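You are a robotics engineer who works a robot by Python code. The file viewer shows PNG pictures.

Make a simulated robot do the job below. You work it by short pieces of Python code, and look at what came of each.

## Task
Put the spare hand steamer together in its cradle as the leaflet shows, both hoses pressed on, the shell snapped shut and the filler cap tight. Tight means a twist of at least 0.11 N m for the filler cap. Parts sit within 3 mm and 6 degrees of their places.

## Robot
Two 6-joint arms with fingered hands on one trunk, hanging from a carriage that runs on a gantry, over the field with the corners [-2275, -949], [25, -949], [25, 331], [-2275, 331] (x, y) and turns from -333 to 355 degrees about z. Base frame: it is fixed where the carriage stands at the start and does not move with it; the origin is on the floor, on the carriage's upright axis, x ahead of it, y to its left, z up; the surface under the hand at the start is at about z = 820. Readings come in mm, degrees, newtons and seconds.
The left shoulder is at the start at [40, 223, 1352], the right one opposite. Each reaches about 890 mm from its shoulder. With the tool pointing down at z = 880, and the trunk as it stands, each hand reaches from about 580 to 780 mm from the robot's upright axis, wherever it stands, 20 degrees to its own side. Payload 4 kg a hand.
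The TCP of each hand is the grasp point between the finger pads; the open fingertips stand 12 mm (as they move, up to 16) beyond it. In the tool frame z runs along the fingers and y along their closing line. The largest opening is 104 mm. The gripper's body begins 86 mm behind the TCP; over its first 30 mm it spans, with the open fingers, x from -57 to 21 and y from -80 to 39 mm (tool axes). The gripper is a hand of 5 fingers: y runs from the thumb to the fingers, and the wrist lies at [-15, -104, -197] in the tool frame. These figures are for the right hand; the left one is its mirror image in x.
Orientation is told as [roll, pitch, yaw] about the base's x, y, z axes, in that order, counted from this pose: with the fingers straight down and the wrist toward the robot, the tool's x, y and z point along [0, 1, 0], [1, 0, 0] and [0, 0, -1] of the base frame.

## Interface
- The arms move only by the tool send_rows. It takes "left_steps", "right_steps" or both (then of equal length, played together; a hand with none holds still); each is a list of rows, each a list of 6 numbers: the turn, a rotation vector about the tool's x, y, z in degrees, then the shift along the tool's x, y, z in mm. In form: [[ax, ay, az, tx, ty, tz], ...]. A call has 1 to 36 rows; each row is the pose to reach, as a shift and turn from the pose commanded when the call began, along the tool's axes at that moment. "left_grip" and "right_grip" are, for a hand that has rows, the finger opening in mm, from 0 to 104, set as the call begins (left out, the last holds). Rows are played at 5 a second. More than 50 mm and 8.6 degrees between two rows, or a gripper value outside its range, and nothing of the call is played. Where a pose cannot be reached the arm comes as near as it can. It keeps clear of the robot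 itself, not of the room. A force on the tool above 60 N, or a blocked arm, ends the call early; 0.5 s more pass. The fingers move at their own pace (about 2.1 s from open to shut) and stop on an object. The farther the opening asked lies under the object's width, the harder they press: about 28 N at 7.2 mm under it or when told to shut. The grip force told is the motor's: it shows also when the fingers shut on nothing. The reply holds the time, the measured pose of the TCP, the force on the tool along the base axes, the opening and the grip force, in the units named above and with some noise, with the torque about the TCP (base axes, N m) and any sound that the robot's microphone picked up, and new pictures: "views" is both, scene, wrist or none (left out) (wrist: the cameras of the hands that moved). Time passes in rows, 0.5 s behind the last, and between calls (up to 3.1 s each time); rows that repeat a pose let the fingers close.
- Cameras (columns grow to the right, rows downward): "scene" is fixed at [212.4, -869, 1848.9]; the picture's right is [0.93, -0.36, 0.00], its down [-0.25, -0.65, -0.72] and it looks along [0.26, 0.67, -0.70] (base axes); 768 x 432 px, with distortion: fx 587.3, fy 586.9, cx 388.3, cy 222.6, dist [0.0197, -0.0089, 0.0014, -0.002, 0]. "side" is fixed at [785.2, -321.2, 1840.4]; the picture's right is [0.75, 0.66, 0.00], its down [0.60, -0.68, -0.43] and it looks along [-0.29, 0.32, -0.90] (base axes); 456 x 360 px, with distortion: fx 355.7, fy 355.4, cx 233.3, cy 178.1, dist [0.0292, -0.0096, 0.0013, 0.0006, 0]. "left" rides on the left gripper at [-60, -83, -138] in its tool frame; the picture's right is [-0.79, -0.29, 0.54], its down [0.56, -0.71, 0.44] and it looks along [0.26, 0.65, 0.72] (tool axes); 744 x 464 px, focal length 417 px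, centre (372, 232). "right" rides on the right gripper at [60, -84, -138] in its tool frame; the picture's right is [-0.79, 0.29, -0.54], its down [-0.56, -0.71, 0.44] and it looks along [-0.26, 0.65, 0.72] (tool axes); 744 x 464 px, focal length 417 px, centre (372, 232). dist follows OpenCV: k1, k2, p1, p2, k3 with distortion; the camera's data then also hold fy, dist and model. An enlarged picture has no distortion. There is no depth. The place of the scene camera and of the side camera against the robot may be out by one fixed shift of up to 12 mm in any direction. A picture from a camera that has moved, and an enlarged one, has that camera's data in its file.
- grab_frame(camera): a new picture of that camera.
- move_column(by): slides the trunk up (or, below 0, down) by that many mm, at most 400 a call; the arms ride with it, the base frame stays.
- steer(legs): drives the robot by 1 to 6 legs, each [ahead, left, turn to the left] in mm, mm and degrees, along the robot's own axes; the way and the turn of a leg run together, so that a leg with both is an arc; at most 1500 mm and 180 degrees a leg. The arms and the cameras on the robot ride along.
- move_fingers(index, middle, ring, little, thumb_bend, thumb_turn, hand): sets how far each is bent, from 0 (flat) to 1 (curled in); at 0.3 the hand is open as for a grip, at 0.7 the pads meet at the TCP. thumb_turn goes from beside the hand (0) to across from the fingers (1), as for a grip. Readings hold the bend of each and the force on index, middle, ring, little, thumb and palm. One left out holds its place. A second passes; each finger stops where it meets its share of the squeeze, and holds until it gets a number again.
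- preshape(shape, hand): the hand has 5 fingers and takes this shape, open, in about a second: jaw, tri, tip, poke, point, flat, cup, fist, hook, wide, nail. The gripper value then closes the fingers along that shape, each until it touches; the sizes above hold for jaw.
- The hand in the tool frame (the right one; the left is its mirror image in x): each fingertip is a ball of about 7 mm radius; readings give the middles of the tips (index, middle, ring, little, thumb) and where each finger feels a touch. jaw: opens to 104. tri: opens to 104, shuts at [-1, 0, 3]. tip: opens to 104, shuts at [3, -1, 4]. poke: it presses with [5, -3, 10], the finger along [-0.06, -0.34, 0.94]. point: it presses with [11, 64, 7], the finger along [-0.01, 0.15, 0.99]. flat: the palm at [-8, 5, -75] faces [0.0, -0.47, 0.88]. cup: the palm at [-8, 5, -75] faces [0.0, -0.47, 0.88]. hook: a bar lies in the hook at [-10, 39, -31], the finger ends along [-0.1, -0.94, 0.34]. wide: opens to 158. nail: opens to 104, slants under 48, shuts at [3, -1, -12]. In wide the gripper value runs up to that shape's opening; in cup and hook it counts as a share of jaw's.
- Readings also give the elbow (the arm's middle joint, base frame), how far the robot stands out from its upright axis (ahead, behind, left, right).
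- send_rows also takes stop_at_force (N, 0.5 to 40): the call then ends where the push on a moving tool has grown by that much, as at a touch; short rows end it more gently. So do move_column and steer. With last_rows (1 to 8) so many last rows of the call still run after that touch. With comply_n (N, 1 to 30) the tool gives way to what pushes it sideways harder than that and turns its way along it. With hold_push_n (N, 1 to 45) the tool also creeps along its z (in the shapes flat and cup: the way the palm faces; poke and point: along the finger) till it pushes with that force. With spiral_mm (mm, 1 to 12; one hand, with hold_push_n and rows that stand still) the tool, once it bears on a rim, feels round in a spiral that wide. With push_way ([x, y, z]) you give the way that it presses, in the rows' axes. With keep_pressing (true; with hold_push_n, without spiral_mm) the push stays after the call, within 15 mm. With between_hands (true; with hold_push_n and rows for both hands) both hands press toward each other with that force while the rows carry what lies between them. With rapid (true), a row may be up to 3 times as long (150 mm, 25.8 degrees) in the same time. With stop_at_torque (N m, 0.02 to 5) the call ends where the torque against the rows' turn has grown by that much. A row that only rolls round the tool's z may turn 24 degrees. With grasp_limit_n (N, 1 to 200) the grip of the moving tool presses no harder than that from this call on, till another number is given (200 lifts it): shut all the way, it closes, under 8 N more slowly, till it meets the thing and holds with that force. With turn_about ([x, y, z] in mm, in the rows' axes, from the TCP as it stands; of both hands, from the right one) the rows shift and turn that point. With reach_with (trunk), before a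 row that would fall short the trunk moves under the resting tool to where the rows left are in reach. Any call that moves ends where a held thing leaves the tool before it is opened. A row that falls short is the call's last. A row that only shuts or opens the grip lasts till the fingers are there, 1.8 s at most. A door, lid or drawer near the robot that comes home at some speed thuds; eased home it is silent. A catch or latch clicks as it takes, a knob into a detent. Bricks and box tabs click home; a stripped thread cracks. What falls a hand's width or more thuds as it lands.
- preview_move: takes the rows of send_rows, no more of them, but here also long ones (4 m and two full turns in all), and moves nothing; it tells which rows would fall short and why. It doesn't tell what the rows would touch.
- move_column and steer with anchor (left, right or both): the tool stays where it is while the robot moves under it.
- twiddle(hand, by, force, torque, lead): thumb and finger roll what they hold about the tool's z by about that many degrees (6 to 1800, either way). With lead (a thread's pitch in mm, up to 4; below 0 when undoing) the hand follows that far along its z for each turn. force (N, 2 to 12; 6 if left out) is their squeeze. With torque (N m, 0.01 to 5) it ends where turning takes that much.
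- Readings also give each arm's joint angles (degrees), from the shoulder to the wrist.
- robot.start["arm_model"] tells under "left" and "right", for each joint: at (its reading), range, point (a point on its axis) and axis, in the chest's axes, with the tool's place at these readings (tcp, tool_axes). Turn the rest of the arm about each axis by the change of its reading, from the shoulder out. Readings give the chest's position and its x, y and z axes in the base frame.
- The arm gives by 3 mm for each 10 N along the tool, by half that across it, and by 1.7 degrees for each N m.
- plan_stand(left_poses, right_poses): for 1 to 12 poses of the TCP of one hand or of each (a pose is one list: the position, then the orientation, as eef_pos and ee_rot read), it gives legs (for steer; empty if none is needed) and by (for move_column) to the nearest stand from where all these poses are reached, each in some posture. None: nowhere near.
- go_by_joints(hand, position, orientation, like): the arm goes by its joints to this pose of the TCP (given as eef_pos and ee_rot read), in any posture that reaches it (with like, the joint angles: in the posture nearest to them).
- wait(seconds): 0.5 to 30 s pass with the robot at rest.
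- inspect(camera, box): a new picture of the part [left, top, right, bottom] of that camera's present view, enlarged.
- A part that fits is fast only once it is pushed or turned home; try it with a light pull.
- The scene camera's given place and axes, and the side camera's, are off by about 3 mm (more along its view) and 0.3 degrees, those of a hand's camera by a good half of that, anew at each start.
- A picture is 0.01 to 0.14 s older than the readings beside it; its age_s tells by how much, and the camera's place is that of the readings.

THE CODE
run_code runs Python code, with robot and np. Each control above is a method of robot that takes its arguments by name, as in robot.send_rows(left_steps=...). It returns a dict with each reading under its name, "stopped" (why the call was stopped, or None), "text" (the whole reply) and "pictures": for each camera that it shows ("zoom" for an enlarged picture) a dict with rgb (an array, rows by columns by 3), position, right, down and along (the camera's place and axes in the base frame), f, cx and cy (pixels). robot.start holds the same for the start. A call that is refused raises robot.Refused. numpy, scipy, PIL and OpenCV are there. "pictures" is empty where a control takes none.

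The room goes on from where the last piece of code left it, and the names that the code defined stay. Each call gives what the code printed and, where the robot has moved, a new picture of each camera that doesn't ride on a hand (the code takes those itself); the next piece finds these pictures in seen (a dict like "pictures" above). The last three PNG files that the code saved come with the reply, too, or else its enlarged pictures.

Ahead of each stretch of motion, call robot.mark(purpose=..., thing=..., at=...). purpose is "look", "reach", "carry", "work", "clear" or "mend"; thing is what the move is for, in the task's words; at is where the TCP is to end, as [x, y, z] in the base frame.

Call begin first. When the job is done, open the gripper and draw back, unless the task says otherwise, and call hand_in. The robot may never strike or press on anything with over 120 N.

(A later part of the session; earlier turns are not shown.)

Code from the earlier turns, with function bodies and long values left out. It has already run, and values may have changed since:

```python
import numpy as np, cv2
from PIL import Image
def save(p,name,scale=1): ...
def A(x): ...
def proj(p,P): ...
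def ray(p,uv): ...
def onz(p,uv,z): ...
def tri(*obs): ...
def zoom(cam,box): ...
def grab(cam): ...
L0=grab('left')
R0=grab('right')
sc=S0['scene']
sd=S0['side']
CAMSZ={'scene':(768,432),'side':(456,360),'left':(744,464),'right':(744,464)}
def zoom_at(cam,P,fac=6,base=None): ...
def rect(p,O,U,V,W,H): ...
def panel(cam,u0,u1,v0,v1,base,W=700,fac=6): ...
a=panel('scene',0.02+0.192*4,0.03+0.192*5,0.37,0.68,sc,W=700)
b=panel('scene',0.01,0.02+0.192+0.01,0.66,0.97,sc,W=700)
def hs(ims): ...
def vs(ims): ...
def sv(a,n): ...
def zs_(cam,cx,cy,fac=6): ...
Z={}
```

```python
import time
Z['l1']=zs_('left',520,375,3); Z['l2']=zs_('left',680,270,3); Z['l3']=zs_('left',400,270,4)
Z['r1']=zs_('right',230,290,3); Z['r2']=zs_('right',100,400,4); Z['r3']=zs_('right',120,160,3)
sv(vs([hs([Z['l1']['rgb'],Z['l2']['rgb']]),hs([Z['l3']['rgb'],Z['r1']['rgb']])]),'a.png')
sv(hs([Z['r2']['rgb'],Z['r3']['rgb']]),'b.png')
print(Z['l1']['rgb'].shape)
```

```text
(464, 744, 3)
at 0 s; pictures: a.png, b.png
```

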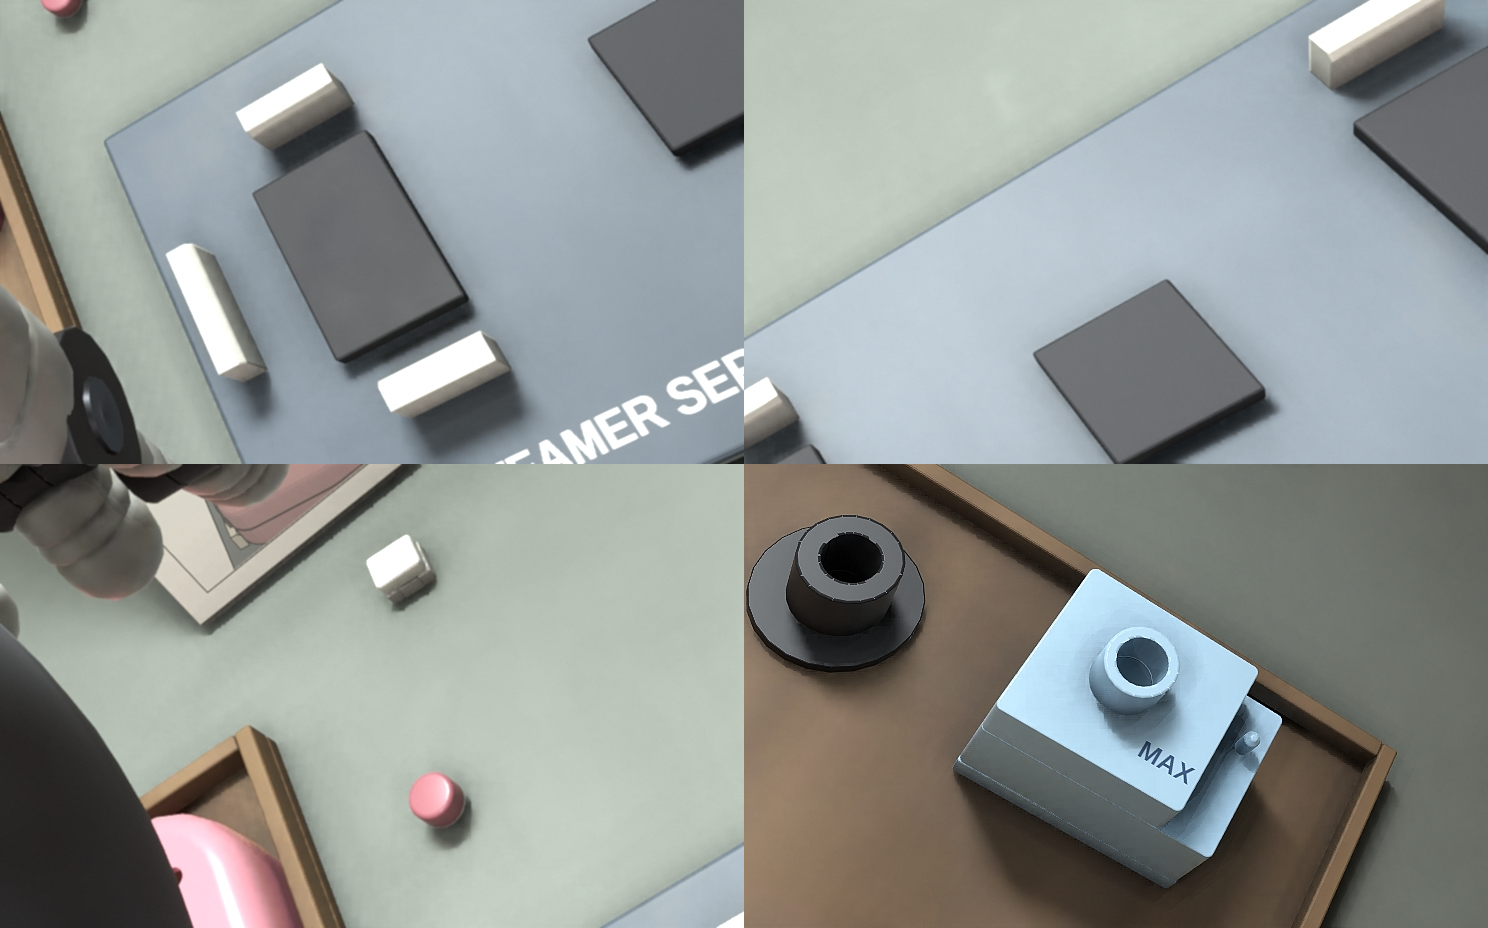

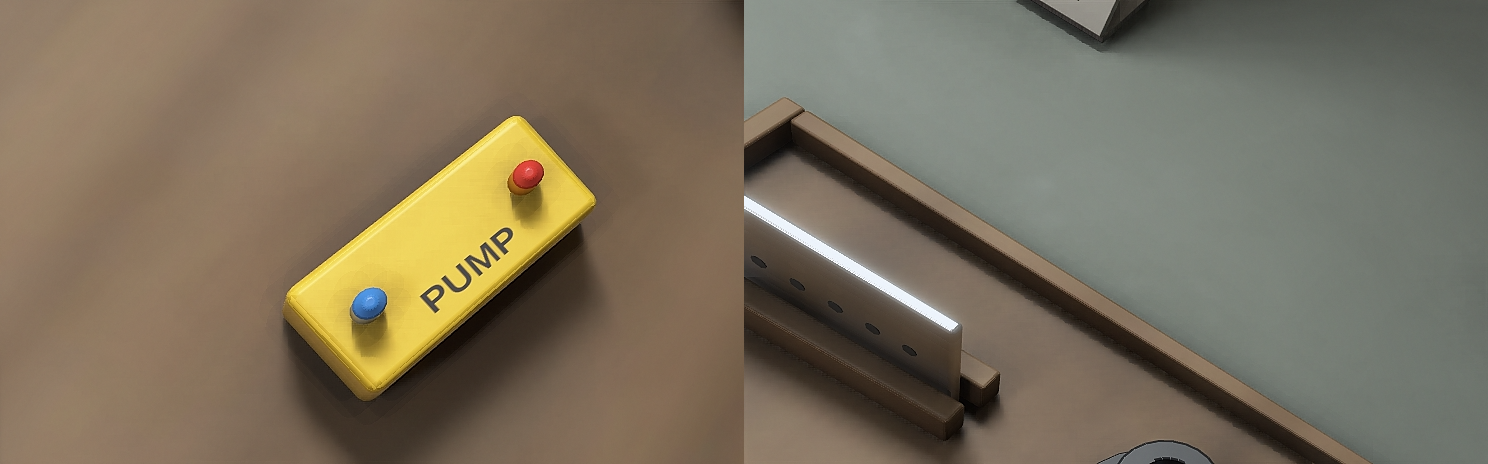

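```python
from scipy.spatial.transform import Rotation as Rot
from scipy.optimize import least_squares
np.set_printoptions(precision=2,suppress=True,linewidth=160)
rs=[robot.grab_frame(camera='left') for i in range(8)]
print(rs[0]['text']); print(rs[0].keys())
for r in rs:
    p=r['pictures']['left']; print(p['position'],np.round(p['along'],4).tolist(),r.get('left_eef_pos'),r.get('left_ee_rot'))
for k in ('l1','l2','l3','r1','r2','r3'): print(k,Z[k]['position'],np.round(Z[k]['along'],4).tolist(),Z[k]['f'],Z[k]['cx'],Z[k]['cy'])
```

```text
taken
dict_keys(['stopped', 'text', 'taken', 'pictures'])
[ 424.1  230.  1214.9] [0.6467, 0.2573, -0.718] None None
[ 424.1  230.  1214.9] [0.6467, 0.2573, -0.718] None None
[ 424.1  230.  1214.9] [0.6467, 0.2573, -0.718] None None
[ 424.1  230.  1214.9] [0.6467, 0.2573, -0.718] None None
[ 424.1  230.  1214.9] [0.6467, 0.2573, -0.718] None None
[ 424.1  230.  1214.9] [0.6467, 0.2573, -0.718] None None
[ 424.1  230.  1214.9] [0.6467, 0.2573, -0.718] None None
[ 424.1  230.  1214.9] [0.6467, 0.2573, -0.718] None None
l1 [ 424.1  230.  1214.9] [0.6467, 0.2573, -0.718] 1249.5 -71.0 -194.6
l2 [ 424.1  230.  1214.9] [0.6467, 0.2573, -0.718] 1249.5 -369.6 119.7
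l3 [ 424.1  230.  1214.9] [0.6467, 0.2573, -0.718] 1669.7 260.0 80.0
r1 [ 508.  -190.2 1200.6] [0.6473, -0.2582, -0.7172] 1249.5 797.1 59.9
r2 [ 508.  -190.2 1200.6] [0.6473, -0.2582, -0.7172] 1669.7 1460.0 -440.0
r3 [ 508.  -190.2 1200.6] [0.6473, -0.2582, -0.7172] 1249.5 1113.6 449.0
at 0 s; pictures: none, as the robot has not moved
```

```python
OBS={
'p1a':[('l1',(254,193)),('s3',(533,63)),('d3',(342,158))],
'p1b':[('l1',(366,131)),('s3',(561,113)),('d3',(301,203))],
'p1c':[('l1',(466,296)),('s3',(450,141)),('d3',(225,152))],
'p1d':[('l1',(340,358)),('s3',(425,88)),('d3',(268,107))],
'p2a':[('l2',(290,353)),('l1',(589,39)),('d3',(214,276)),('d4',(423,67))],
'p2b':[('l2',(423,280)),('d3',(168,324)),('d4',(377,115))],
'p2c':[('l2',(521,391)),('d3',(117,285)),('d4',(326,76))],
'c1':[('l1',(105,141)),('d3',(445,162))],
'c2':[('s3',(284,78)),('d3',(231,17))],
'plug2':[('l3',(433,333)),('d9',(171,171))],
'neck':[('r1',(398,198)),('s5',(477,227)),('d8',(231,193))],
'tnip':[('r1',(507,273)),('s5',(545,343)),('d8',(187,286))],
'stand':[('r1',(107,94)),('s5',(376,144)),('d8',(347,85))],
'pr':[('r2',(530,172)),('s5',(220,335)),('d8',(112,53))],
'pb':[('r2',(370,301)),('s5',(140,337))],
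'led':[('s2',(422,293)),('d2',(167,346)),('d9',(285,17))],
'h1':[('s2',(300,159)),('d2',(271,184))],
'h2':[('s2',(467,331)),('d9',(268,70))],
'ring1':[('s1',(449,89)),('d2',(169,66))],
'ring2':[('s1',(484,157)),('d2',(109,130))],
'plug1':[('s3',(87,173)),('d5',(332,18))],
'bh1':[('s3',(278,293)),('d5',(272,189))],
'bh2':[('s3',(143,332)),('d5',(188,133))],
'trig':[('s8',(494,197)),('d11',(248,257))],
'pcb1':[('s4',(405,205)),('d6',(361,228))],
'pcb2':[('s4',(307,265)),('d6',(277,193))],
}
CAMOF={'l':'left','r':'right','s':'scene','d':'side'}
def corr(p,c):
    q=dict(p); Rm=Rot.from_rotvec(np.radians(c[3:6])).as_matrix()
    q['position']=A(p['position'])+c[:3]
    for k in('right','down','along'): q[k]=Rm@A(p[k])
    return q
names=list(OBS); X0=np.array([tri(*[(Z[k],uv) for k,uv in OBS[n]])[0] for n in names])
cams=['scene','side','left','right']
def res(x):
    c={k:x[6*i:6*i+6].copy() for i,k in enumerate(cams)}; sh=x[24:27]; X=x[27:].reshape(-1,3)
    r=[sh/7]
    for k in cams:
        r.append(c[k][:3]/(3 if k in('scene','side') else 1.5)); r.append(c[k][3:]/(0.3 if k in('scene','side') else 0.15))
    c['scene'][:3]+=sh; c['side'][:3]+=sh
    for n,P in zip(names,X):
        for k,uv in OBS[n]:
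            r.append((proj(corr(Z[k],c[CAMOF[k[0]]]),P)[0]-A(uv))/1.0)
    return np.concatenate(r)
s=least_squares(res,np.concatenate([np.zeros(27),X0.ravel()]),loss='soft_l1')
print(s.x[:24].reshape(4,6),s.x[24:27]); rr=res(s.x)[27:]; print(np.sqrt((rr**2).mean()),np.abs(rr).max())
for n,P in zip(names,s.x[27:].reshape(-1,3)): print(n,P)
```

```text
[[-0.25 -2.99  3.19 -0.02  0.12  0.12]
 [-0.27  2.78 -2.72 -0.15 -0.36 -0.13]
 [ 0.04 -0.98  1.13 -0.02 -0.04 -0.05]
 [ 0.09  1.01 -1.22  0.04  0.02 -0.01]] [-3.08 -0.44  0.95]
0.31219388314629865 1.356279557217647
p1a [559.19 314.85 835.76]
p1b [559.08 276.02 836.5 ]
p1c [507.63 275.38 836.16]
p1d [508.05 314.16 836.25]
p2a [551.45 209.52 835.39]
p2b [551.21 170.4  835.74]
p2c [515.76 170.54 835.38]
c1 [601.43 354.59 829.01]
c2 [453.01 354.2  827.4 ]
plug2 [660.49 349.19 827.36]
neck [ 663.15 -211.14  893.86]
tnip [ 672.34 -250.02  871.19]
stand [ 665.48 -134.64  853.28]
pr [ 574.53 -195.97  854.96]
pb [ 547.65 -186.73  855.04]
led [655.99 452.88 856.37]
h1 [639.13 590.47 851.37]
h2 [667.3  420.48 852.99]
ring1 [542.39 648.28 826.29]
ring2 [542.37 583.17 826.42]
plug1 [354.51 322.27 827.22]
bh1 [409.52 201.76 842.25]
bh2 [351.   198.52 842.59]
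trig [ 833.49 -217.55  844.16]
pcb1 [511.52 -36.34 826.51]
pcb2 [466.57 -50.6  825.91]
at 0 s; pictures: none, as the robot has not moved
```

```python
CAL={k:s.x[6*i:6*i+6].copy() for i,k in enumerate(cams)}
CAL['scene'][:3]+=s.x[24:27]; CAL['side'][:3]+=s.x[24:27]
def camname(p):
    P=A(p['position'])
    if np.linalg.norm(P-sc['position'])<1: return 'scene'
    if np.linalg.norm(P-sd['position'])<1: return 'side'
    return p.get('cam')
def C(p):
    n=camname(p)
    if n in('scene','side'): return corr(p,CAL[n])
    return p
def ortho(p,cx,cy,z,w,h,ppm,grid=10,lab=True,ang=0):
    # picture up = +x, picture right = -y
    W=int(w*ppm);H=int(h*ppm)
    O=A([cx+h/2,cy+w/2,z]); im=rect(p,O,A([0,-w,0]),A([-h,0,0]),W,H).copy()
    if grid:
        for y in np.arange(np.ceil((cy-w/2)/grid)*grid,cy+w/2,grid):
            u=int(round((cy+w/2-y)*ppm-.5)); cv2.line(im,(u,0),(u,6),(255,255,0),1); cv2.line(im,(u,H-6),(u,H),(255,255,0),1)
            if lab: cv2.putText(im,'%d'%y,(u-12,18),0,0.4,(255,255,0),1,cv2.LINE_AA)
            for x in np.arange(np.ceil((cx-h/2)/grid)*grid,cx+h/2,grid):
                v=int(round((cx+h/2-x)*ppm-.5)); cv2.circle(im,(u,v),1,(0,255,255),-1)
        for x in np.arange(np.ceil((cx-h/2)/grid)*grid,cx+h/2,grid):
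            v=int(round((cx+h/2-x)*ppm-.5)); cv2.line(im,(0,v),(6,v),(255,255,0),1)
            if lab: cv2.putText(im,'%d'%x,(8,v+4),0,0.4,(255,255,0),1,cv2.LINE_AA)
    return im
def mosaic(cam,cx,cy,z,w,h,ppm,fac=3,grid=50):
    W,H=CAMSZ[cam]; out=None
    n=int(fac*1.15)+1
    for i in range(n):
        for j in range(n):
            p=C(zs_(cam,W/fac/2+(W-W/fac)*i/(n-1),H/fac/2+(H-H/fac)*j/(n-1),fac))
            im=ortho(p,cx,cy,z,w,h,ppm,0); q=dict(p); m=np.zeros_like(p['rgb']); m[4:-4,4:-4]=255; q['rgb']=m
            mk=ortho(q,cx,cy,z,w,h,ppm,0)[...,0]>250
            if out is None: out=np.zeros_like(im)
            out[mk]=im[mk]
    return out
def addgrid(im,cx,cy,w,h,ppm,grid):
    H,W=im.shape[:2]
    for y in np.arange(np.ceil((cy-w/2)/grid)*grid,cy+w/2,grid):
        u=int(round((cy+w/2-y)*ppm-.5)); cv2.putText(im,'%d'%y,(u-12,14),0,0.4,(255,255,0),1,cv2.LINE_AA)
        for x in np.arange(np.ceil((cx-h/2)/grid)*grid,cx+h/2,grid):
            v=int(round((cx+h/2-x)*ppm-.5)); cv2.circle(im,(u,v),1,(0,255,255),-1)
    for x in np.arange(np.ceil((cx-h/2)/grid)*grid,cx+h/2,grid):
        v=int(round((cx+h/2-x)*ppm-.5)); cv2.putText(im,'%d'%x,(2,v+4),0,0.4,(255,255,0),1,cv2.LINE_AA)
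    return im
sv(addgrid(mosaic('side',620,180,825,1250,700,1.3),620,180,1250,700,1.3,50),'a.png')
sv(addgrid(mosaic('scene',620,180,825,1250,700,1.3),620,180,1250,700,1.3,50),'b.png')
```

```text
at 0 s; pictures: a.png, b.png
```

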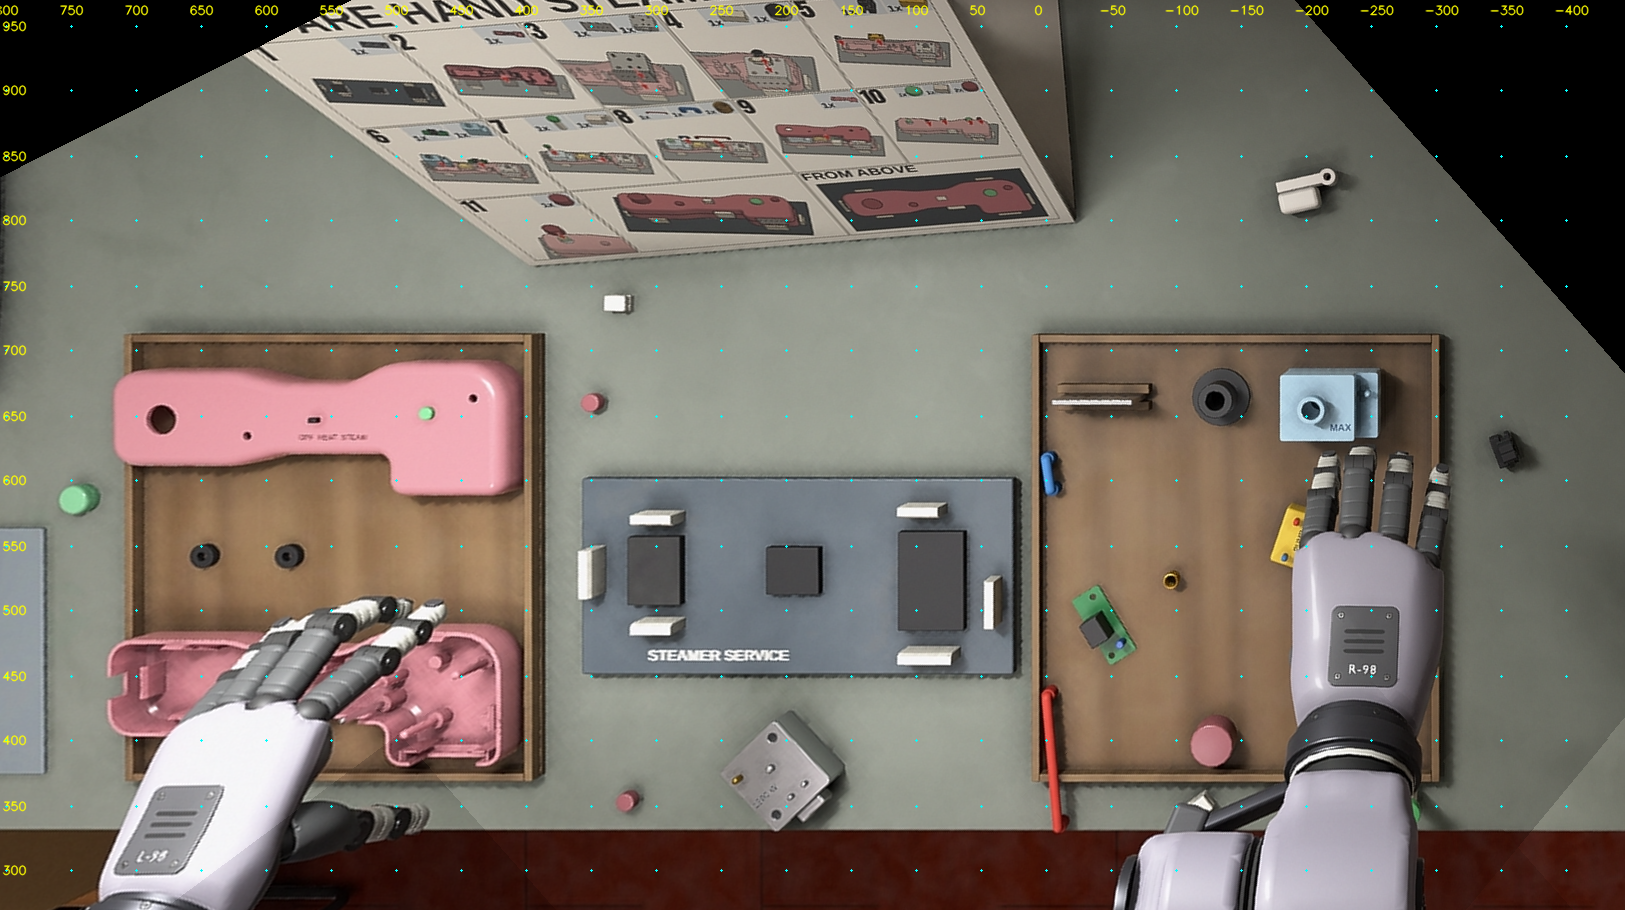

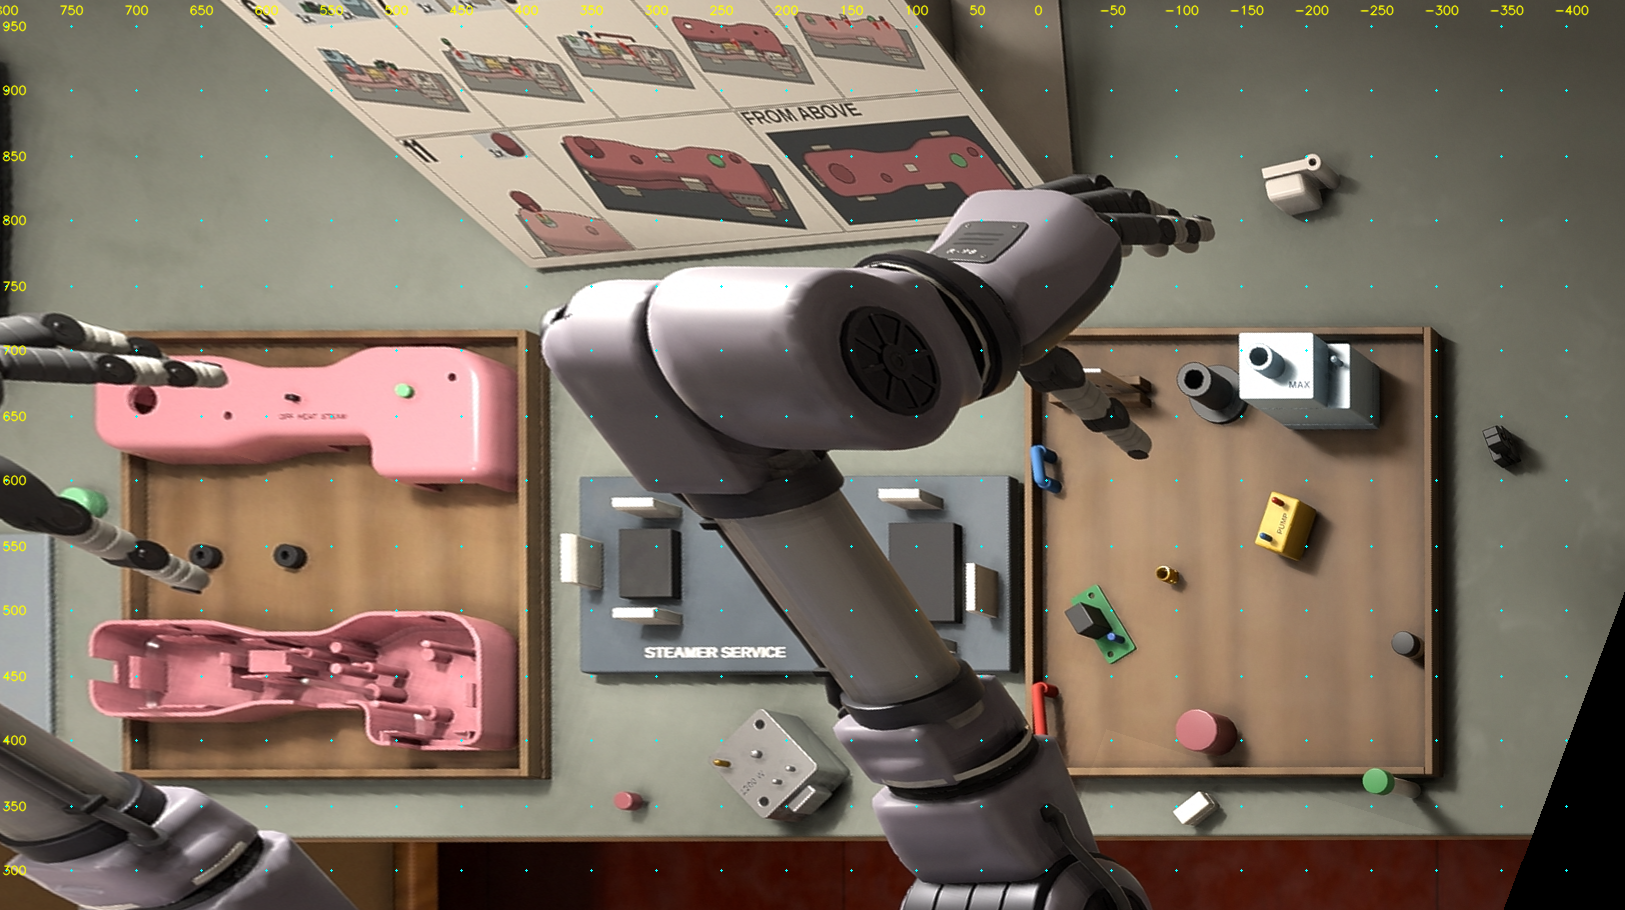

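```python
RB=np.array([[0,1,0],[1,0,0],[0,0,-1]],float).T
def Rof(rpy): return Rot.from_euler('xyz',rpy,degrees=True).as_matrix()@RB
def rpyof(R): return Rot.from_matrix(R@RB.T).as_euler('xyz',degrees=True)
AM=robot.start['arm_model']; JI=[0,1,3,4,5,6]
def rodr(a,t):
    K=np.array([[0,-a[2],a[1]],[a[2],0,-a[0]],[-a[1],a[0],0]]); return np.eye(3)+np.sin(t)*K+(1-np.cos(t))*K@K
def fk(h,q):
    m=AM[h]; R=np.eye(3); t=np.zeros(3); pts=[]; axs=[]
    for j,i in enumerate(JI):
        a=A(m['axis'][i]); a/=np.linalg.norm(a); pt=A(m['point'][i])
        pts.append(R@pt+t); axs.append(R@a)
        Rj=rodr(a,np.radians(q[j]-m['at'][i])); t=t+R@(pt-Rj@pt); R=R@Rj
    return R@A(m['tcp'])+t, R@A(m['tool_axes']).T, pts, axs
def ik(h,p,R,stand,q0=None,it=40):
    # stand = (x,y,heading,chest z)
    Rz=Rot.from_euler('z',stand[2],degrees=True).as_matrix()
    pc=Rz.T@(A(p)-A([stand[0],stand[1],stand[3]])); Rc=Rz.T@R
    m=AM[h]; q=A([m['at'][i] for i in JI]) if q0 is None else A(q0).copy()
    lo=A([m['range'][i][0] for i in JI]); hi=A([m['range'][i][1] for i in JI])
    for k in range(it):
        pp,RR,pts,axs=fk(h,q)
        e=np.concatenate([pc-pp,200*Rot.from_matrix(Rc@RR.T).as_rotvec()])
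        if np.linalg.norm(e)<0.2: break
        J=np.array([np.concatenate([np.cross(a,pp-pt),200*a]) for a,pt in zip(axs,pts)]).T
        dq=np.degrees(np.linalg.solve(J.T@J+100*np.eye(6),J.T@e)); dq*=min(1,20/np.abs(dq).max())
        q=np.clip(q+dq,lo,hi)
    return q,float(np.linalg.norm(e)),float(np.minimum(q-lo,hi-q).min())
def yawrange(h,p,stand,mg=3,tilt=(0,0)):
    out=[]
    s0=None
    for sgn in (1,-1):
        q=None; last=None
        for y in range(0,181,10):
            yy=sgn*y+stand[2]
            q,e,m=ik(h,p,Rof([0,0,yy]),stand,q)
            if e<1 and m>mg: out.append(yy)
    out=sorted(set(out)); segs=[]
    for y in out:
        if segs and y-segs[-1][1]==10: segs[-1][1]=y
        else: segs.append([y,y])
    return segs
for stand in [(0,0,0,1352),(0,250,0,1352),(-100,250,0,1352),(-100,250,0,1450),(-100,250,0,1250)]:
    print(stand)
    for h,p in [('right',(530,80,860)),('right',(530,200,860)),('right',(530,320,860)),('right',(350,-125,830)),('right',(560,-190,840)),('right',(660,-220,870)),('left',(440,560,840)),('left',(530,200,860)),('left',(530,80,860)),('left',(378,198,830))]:
        print('  ',h,p,yawrange(h,p,stand))
```

```text
(0, 0, 0, 1352)
   right (530, 80, 860) []
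   right (530, 200, 860) []
   right (530, 320, 860) []
   right (350, -125, 830) [[40, 100]]
   right (560, -190, 840) [[-120, 110]]
   right (660, -220, 870) [[-70, 60]]
   left (440, 560, 840) [[-70, 160]]
   left (530, 200, 860) [[-150, 50], [90, 150]]
   left (530, 80, 860) [[-140, -40]]
   left (378, 198, 830) [[-100, 0]]
(0, 250, 0, 1352)
   right (530, 80, 860) [[-150, -120], [-10, 150]]
   right (530, 200, 860) [[60, 140]]
   right (530, 320, 860) []
   right (350, -125, 830) [[-120, 110]]
   right (560, -190, 840) [[-120, 60]]
   right (660, -220, 870) [[-70, 10]]
   left (440, 560, 840) [[-110, 120]]
   left (530, 200, 860) []
   left (530, 80, 860) []
   left (378, 198, 830) []
(-100, 250, 0, 1352)
   right (530, 80, 860) [[-80, 80]]
   right (530, 200, 860) [[30, 80]]
   right (530, 320, 860) []
   right (350, -125, 830) [[-130, 110]]
   right (560, -190, 840) [[-60, 10]]
   right (660, -220, 870) []
   left (440, 560, 840) [[-110, 140]]
   left (530, 200, 860) [[-70, -70]]
   left (530, 80, 860) []
   left (378, 198, 830) []
(-100, 250, 0, 1450)
   right (530, 80, 860) [[-40, 50]]
   right (530, 200, 860) [[-20, 40]]
   right (530, 320, 860) []
   right (350, -125, 830) [[-150, 100]]
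   right (560, -190, 840) []
   right (660, -220, 870) []
   left (440, 560, 840) [[-70, 100]]
   left (530, 200, 860) []
   left (530, 80, 860) []
   left (378, 198, 830) []
(-100, 250, 0, 1250)
   right (530, 80, 860) [[-100, -90], [-30, 100]]
   right (530, 200, 860) [[40, 100]]
   right (530, 320, 860) []
   right (350, -125, 830) [[-100, 100]]
   right (560, -190, 840) [[-90, 40]]
   right (660, -220, 870) []
   left (440, 560, 840) [[-90, 110]]
   left (530, 200, 860) []
   left (530, 80, 860) []
   left (378, 198, 830) []
at 0 s; pictures: none, as the robot has not moved
```

```python
for k in Z:
    if k[0]=='l': Z[k]['cam']='left'
    if k[0]=='r': Z[k]['cam']='right'
def Cz(k): return corr(Z[k],CAL[CAMOF[k[0]]])
print(tri((Cz('l1'),(237,114)),(Cz('s3'),(578,42)),(Cz('d3'),(360,171))))
print(tri((Cz('l1'),(379,382)),(Cz('s3'),(391,89)),(Cz('d3'),(235,87))))
print(tri((Cz('l1'),(167,251)),(Cz('s3'),(498,7)),(Cz('d3'),(367,107))))
a=ortho(Cz('d3'),530,280,851,170,160,4); b=ortho(Cz('d4'),530,100,851,170,160,4)
sv(hs([a,b]),'a.png')
a=ortho(Cz('s1'),440,555,850,330,130,4); b=ortho(Cz('d1'),440,555,850,330,130,4)
sv(vs([a,b]),'b.png')
```

```text
(array([576.1 , 303.97, 852.07]), [1.1, 1.6, 1.5])
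(array([492.04, 303.59, 850.64]), [3.6, 2.3, 1.4])
(array([552.44, 343.59, 847.85]), [0.6, 0.2, 0.7])
at 0 s; pictures: a.png, b.png
```

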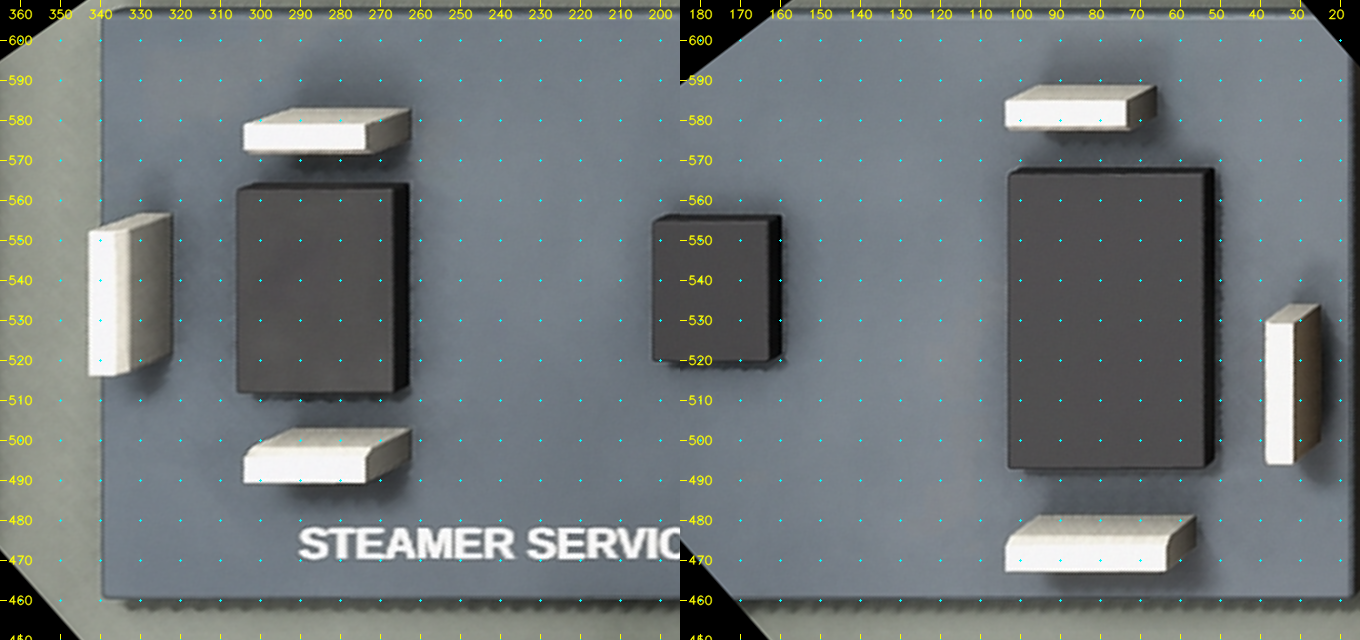

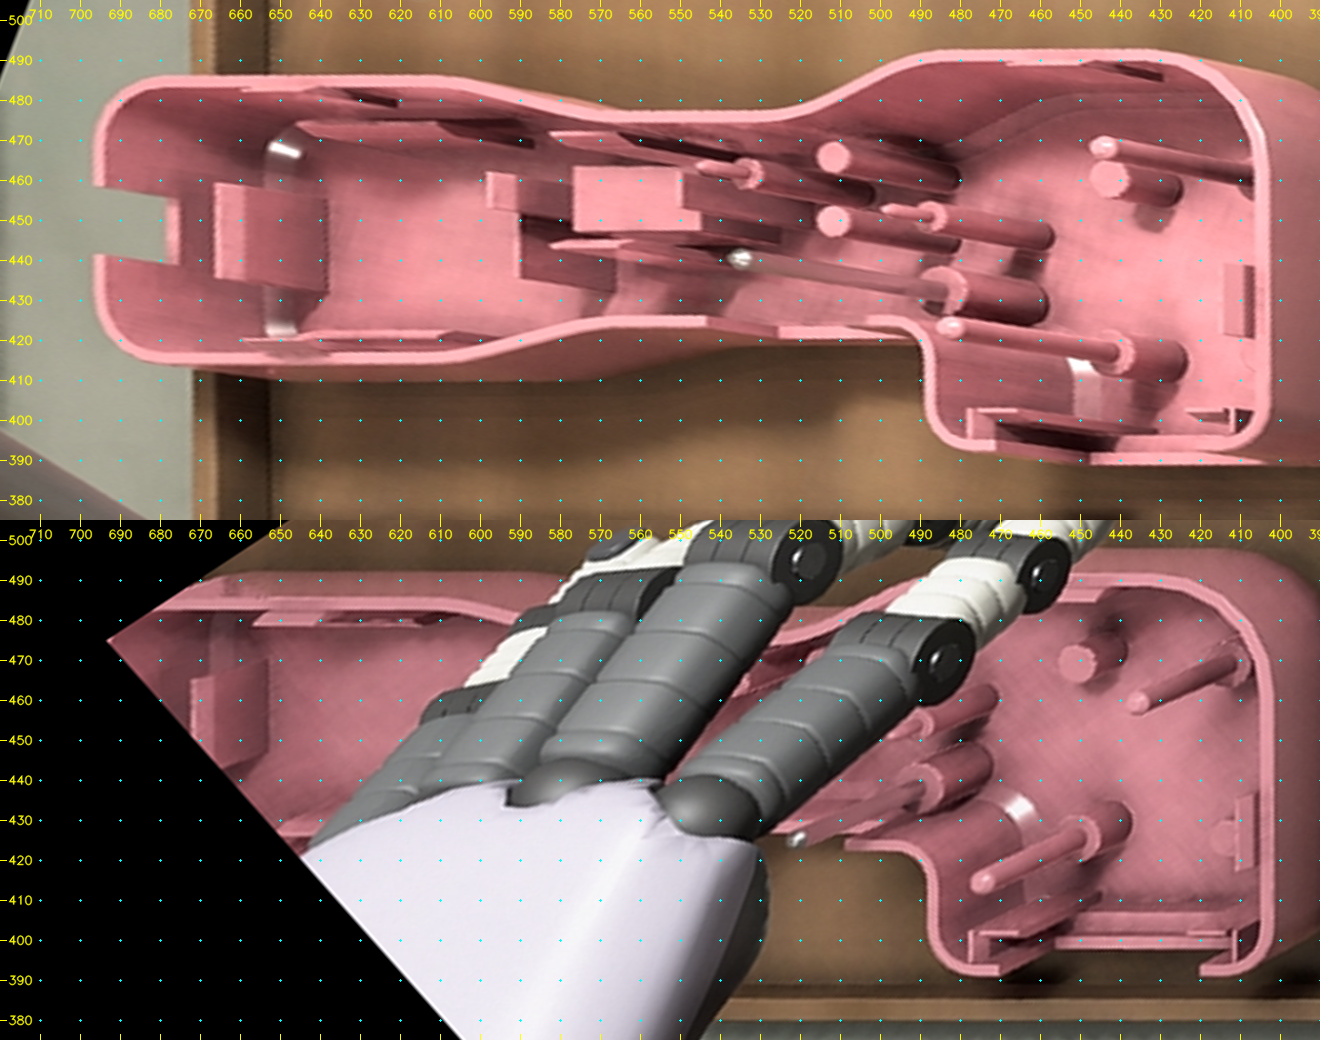

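```python
CMD={'left':[A([507.5,290.3,1078.1]),Rof([0,0,0])],'right':[A([591.2,-249.0,1060.0]),Rof([0,0,0])]}
LAST={'r':robot.start}; LOG=[]
def meas(h,r=None):
    r=r or LAST['r']; return A(r[h+'_eef_pos']),Rof(r[h+'_ee_rot'])
def rep(r,hs_=('left','right')):
    LAST['r']=r
    for h in hs_:
        p,R=meas(h,r)
        print(h,'t',r['time_s'],'pos',p,'rot',A(r[h+'_ee_rot']),'d',p-CMD[h][0],'F',A(r[h+'_contact_force']),'T',A(r[h+'_torque']),'open',r[h+'_opening'],'grip',r[h+'_grasp_force'],'ff',r[h+'_finger forces'])
    known=set(robot.start.keys())
    ex={k:v for k,v in r.items() if k not in known and k not in('pictures','text')}
    if r.get('stopped') or ex: print('  STOP:',r.get('stopped'),ex)
def rowsto(h,poses):
    p0,R0=CMD[h]
    return [list(np.round(np.concatenate([np.degrees(Rot.from_matrix(R0.T@R).as_rotvec()),R0.T@(A(p)-p0)]),3).astype(float)) for p,R in poses]
def path(h,wps,v=40,w=7.5,blend=30,nmin=2,ease=True,start=None):
    p0,R0=start or CMD[h]
    P=[A(p0)]; Q=[np.zeros(3)]
    for p,R in wps:
        if R is None: q=Q[-1]
        else:
            R=Rof(R) if np.ndim(R)==1 else R
            q=np.degrees(Rot.from_matrix(R@R0.T).as_rotvec())
        P.append(A(p)); Q.append(q)
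    X=np.hstack([np.array(P),np.array(Q)]); pts=[X[0]]
    for i in range(1,len(X)-1):
        a,b,c=X[i-1],X[i],X[i+1]; la=np.linalg.norm((b-a)[:3])+1e-6; lc=np.linalg.norm((c-b)[:3])+1e-6
        bl=blend[i-1] if np.ndim(blend) else blend
        s_=b+(a-b)*min(bl/la,0.5); e_=b+(c-b)*min(bl/lc,0.5)
        for t in np.linspace(0,1,12): pts.append((1-t)**2*s_+2*t*(1-t)*b+t*t*e_)
    pts.append(X[-1]); pts=np.array(pts); d=np.diff(pts,axis=0)
    L=np.concatenate([[0],np.cumsum(np.maximum(np.linalg.norm(d[:,:3],axis=1)/v,np.linalg.norm(d[:,3:],axis=1)/w)+1e-9)])
    n=max(nmin,int(np.ceil(L[-1]+(2 if ease else 0))))
    while True:
        sp=np.ones(n)
        if ease:
            k=np.arange(n); sp=np.minimum(1,np.minimum((k+1)/2.5,(n-k)/3.0))
        if sp.sum()>=L[-1]-1e-6: break
        n+=1
    ss=np.cumsum(sp)/sp.sum()*L[-1]
    Y=np.stack([np.interp(ss,L,pts[:,j]) for j in range(6)],1)
    return [(y[:3],Rot.from_rotvec(np.radians(y[3:])).as_matrix()@R0) for y in Y]
def resync(h,r):
    p,R=meas(h,r); F=A(r[h+'_contact_force']); Ft=R.T@F
    CMD[h]=[p-R@(Ft*A([0.15,0.15,0.3])),R]
def send(poses,grip=None,**kw):
    # poses: {hand:[(p,R),...]}
    n=max(len(v) for v in poses.values()); args={}
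    for h,v in poses.items():
        v=list(v)+[v[-1]]*(n-len(v)); args[h+'_steps']=rowsto(h,v)
        g=grip.get(h) if isinstance(grip,dict) else grip
        if g is not None: args[h+'_grip']=g
    r=robot.send_rows(**args,**kw)
    for h,v in poses.items():
        if r.get('stopped') or any(k in kw for k in('hold_push_n','comply_n')):
            Rk=v[-1][1]; resync(h,r)
            if np.degrees(Rot.from_matrix(CMD[h][1]@Rk.T).magnitude())<1.5: CMD[h][1]=Rk
        else: CMD[h]=[A(v[-1][0]),v[-1][1]]
    LOG.append((kw,r['text'])); rep(r,list(poses)); return r
def go(h,wps,grip=None,v=40,w=7.5,blend=30,hold=0,ease=True,nmin=2,**kw):
    ps=path(h,wps,v,w,blend,nmin,ease); ps+= [ps[-1]]*hold
    return send({h:ps},grip,**kw)
def prev(h,wps,**k):
    r=robot.preview_move(**{h+'_steps':rowsto(h,path(h,wps,**k))}); print(r['text']); return r
prev('left',[((449.9,555,925),(0,0,0))])
robot.mark(purpose='reach',thing='lower shell',at=[449.9,555,841])
r=robot.preshape(shape='tri',hand='left'); rep(r); print(r['left_fingertips'])
r=go('left',[((449.9,555,925),(0,0,0))],grip=82)
print(r['text'])
L1=grab('left'); save(L1,'l.png')
```

```text
every row is in reach
left fingertips at the last pose, as now bent (base frame): [[508.0, 544.0, 922.0], [509.0, 565.0, 921.0], [509.0, 586.0, 925.0], [505.0, 610.0, 943.0], [391.0, 555.0, 923.0]]
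left t 0.9 pos [ 507.4  291.1 1078.1] rot [ 0.  -0.1  0. ] d [-0.1  0.8  0. ] F [ 0.4  0.1 -0.2] T [-0.01 -0.02  0.02] open 104.0 grip 0.0 ff [0.0, 0.1, 0.0, 0.1, 0.1, 0.0]
right t 0.9 pos [ 591.1 -248.9 1059. ] rot [0.  0.1 0. ] d [-0.1  0.1 -1. ] F [0.2 0.2 0.4] T [0.01 0.   0.04] open 103.7 grip 0.1 ff [0.0, 0.0, 0.1, 0.0, 0.1, 0.0]
[[-10.6, 57.4, 2.5], [9.7, 58.2, 4.0], [26.2, -7.0, -49.6], [41.9, -9.3, -54.7], [-0.4, -58.7, 2.0]]
left t 3.4 pos [450.9 552.9 926.2] rot [-0.1 -0.1  0. ] d [ 1.  -2.1  1.2] F [ 0.  -1.   0.1] T [-0.01  0.    0.01] open 82.9 grip 0.0 ff [0.0, 0.0, 0.1, 0.1, 0.0, 0.0]
  STOP: None {"left joints allow a turn about the tool's z of": [100.0, -130.0]}
time_s: 3.4
left_eef_pos: [450.9, 552.9, 926.2]
left_ee_rot: [-0.1, -0.1, 0.0]
left_contact_force: [0.0, -1.0, 0.1]
left_torque: [-0.01, 0.0, 0.01]
left_opening: 82.9
left_grasp_force: 0.0
left_shape: tri
left_bend: [0.39, 0.39, 0.95, 0.96, 0.38, 0.99]
left_finger forces: [0.0, 0.0, 0.1, 0.1, 0.0, 0.0]
left_fingertips: [[-9.8, 49.1, 3.3], [9.8, 48.1, 3.9], [26.7, -6.9, -54.9], [41.9, -10.3, -62.3], [0.7, -48.5, 3.1]]
left_joint angles: [-12.2, 59.5, 0.0, 98.2, 52.3, -45.4, 9.9]
left_elbow: [33.8, 519.2, 1175.2]
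right_eef_pos: [591.1, -249.0, 1059.0]
right_ee_rot: [0.0, 0.1, 0.0]
right_contact_force: [0.1, 1.3, -0.8]
right_torque: [0.0, 0.02, 0.0]
right_opening: 103.7
right_grasp_force: 0.0
right_shape: jaw
right_bend: [0.3, 0.3, 0.3, 0.3, 0.3, 0.98]
right_finger forces: [0.0, 0.0, 0.0, 0.0, 0.0, 0.0]
right_fingertips: [[11.2, 57.6, 3.2], [-10.0, 59.1, 4.0], [-30.4, 59.0, 0.4], [-55.3, 54.8, -17.5], [0.5, -59.0, 1.5]]
right_joint angles: [30.4, -4.1, 0.0, 102.3, -4.0, -95.7, -0.9]
right_elbow: [241.1, -199.6, 1069.4]
left joints allow a turn about the tool's z of: [100.0, -130.0]
trunk travel left (down, up): [-525.0, 275.0]
robot x, y, heading: [0.9, -3.8, -0.0]
stands out: [667.0, 94.0, 616.0, 311.0]
chest position: [0.4, -0.6, 1351.9]
chest axes: [[1.0, 0.0, 0.0], [0.0, 1.0, -0.0001], [0.0, 0.0001, 1.0]]
at 3 s; pictures: scene, side, l.png
```

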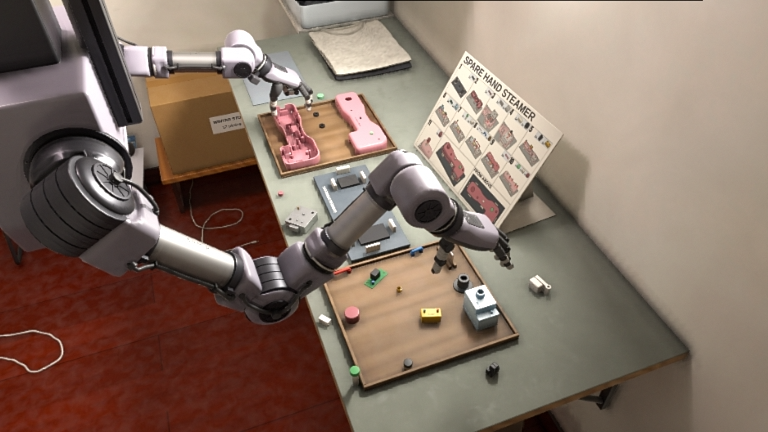

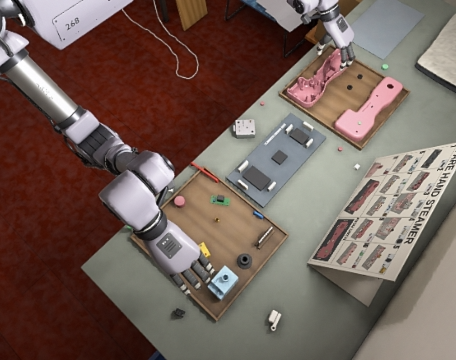

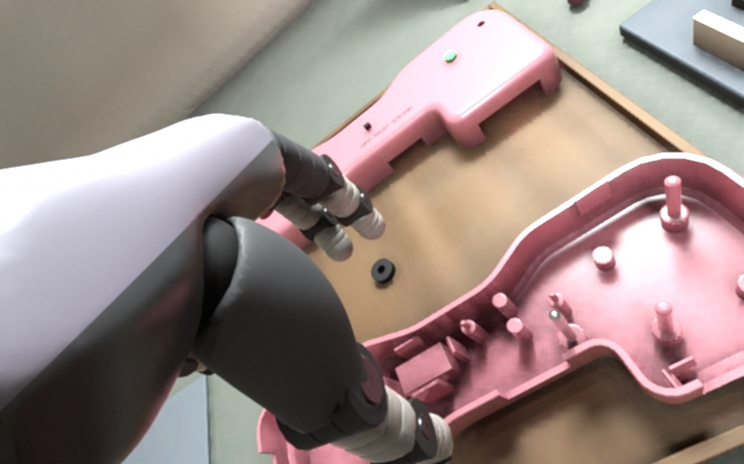

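```python
def camoff(h,pic,r=None):
    p,R=meas(h,r); return R.T@(A(pic['position'])-p), R.T@np.array([pic['right'],pic['down'],pic['along']]).T
np.set_printoptions(precision=4)
print(camoff('left',L0,robot.start)); print(camoff('left',L1)); print(camoff('right',R0,robot.start))
np.set_printoptions(precision=2)
Z['l4']=zs_('left',480,345,3); Z['l5']=zs_('left',640,290,2.5); Z['d13']=zs_('side',315,80)
sv(hs([Z['l4']['rgb'],Z['l5']['rgb']]),'a.png')
a=ortho(Cz('s1'),440,555,851.8,330,130,4); b=ortho(Cz('d13'),440,555,851.8,330,130,4); c=ortho(zs_('left',520,300,1.5),440,555,851.8,330,130,4)
sv(vs([b,c]),'b.png')
```

```text
(array([ -61.    ,  -83.1611, -136.9454]), array([[-0.7889,  0.5581,  0.2573],
       [-0.2894, -0.7069,  0.6454],
       [ 0.5421,  0.4347,  0.7191]]))
(array([ -60.4398,  -83.2602, -137.3402]), array([[-0.7886,  0.5586,  0.2573],
       [-0.2901, -0.7067,  0.6452],
       [ 0.5422,  0.4342,  0.7193]]))
(array([  58.7   ,  -83.347 , -141.4547]), array([[-0.7881, -0.5588, -0.2582],
       [ 0.2874, -0.7048,  0.6486],
       [-0.5444,  0.4368,  0.7161]]))
at 3 s; pictures: a.png, b.png
```

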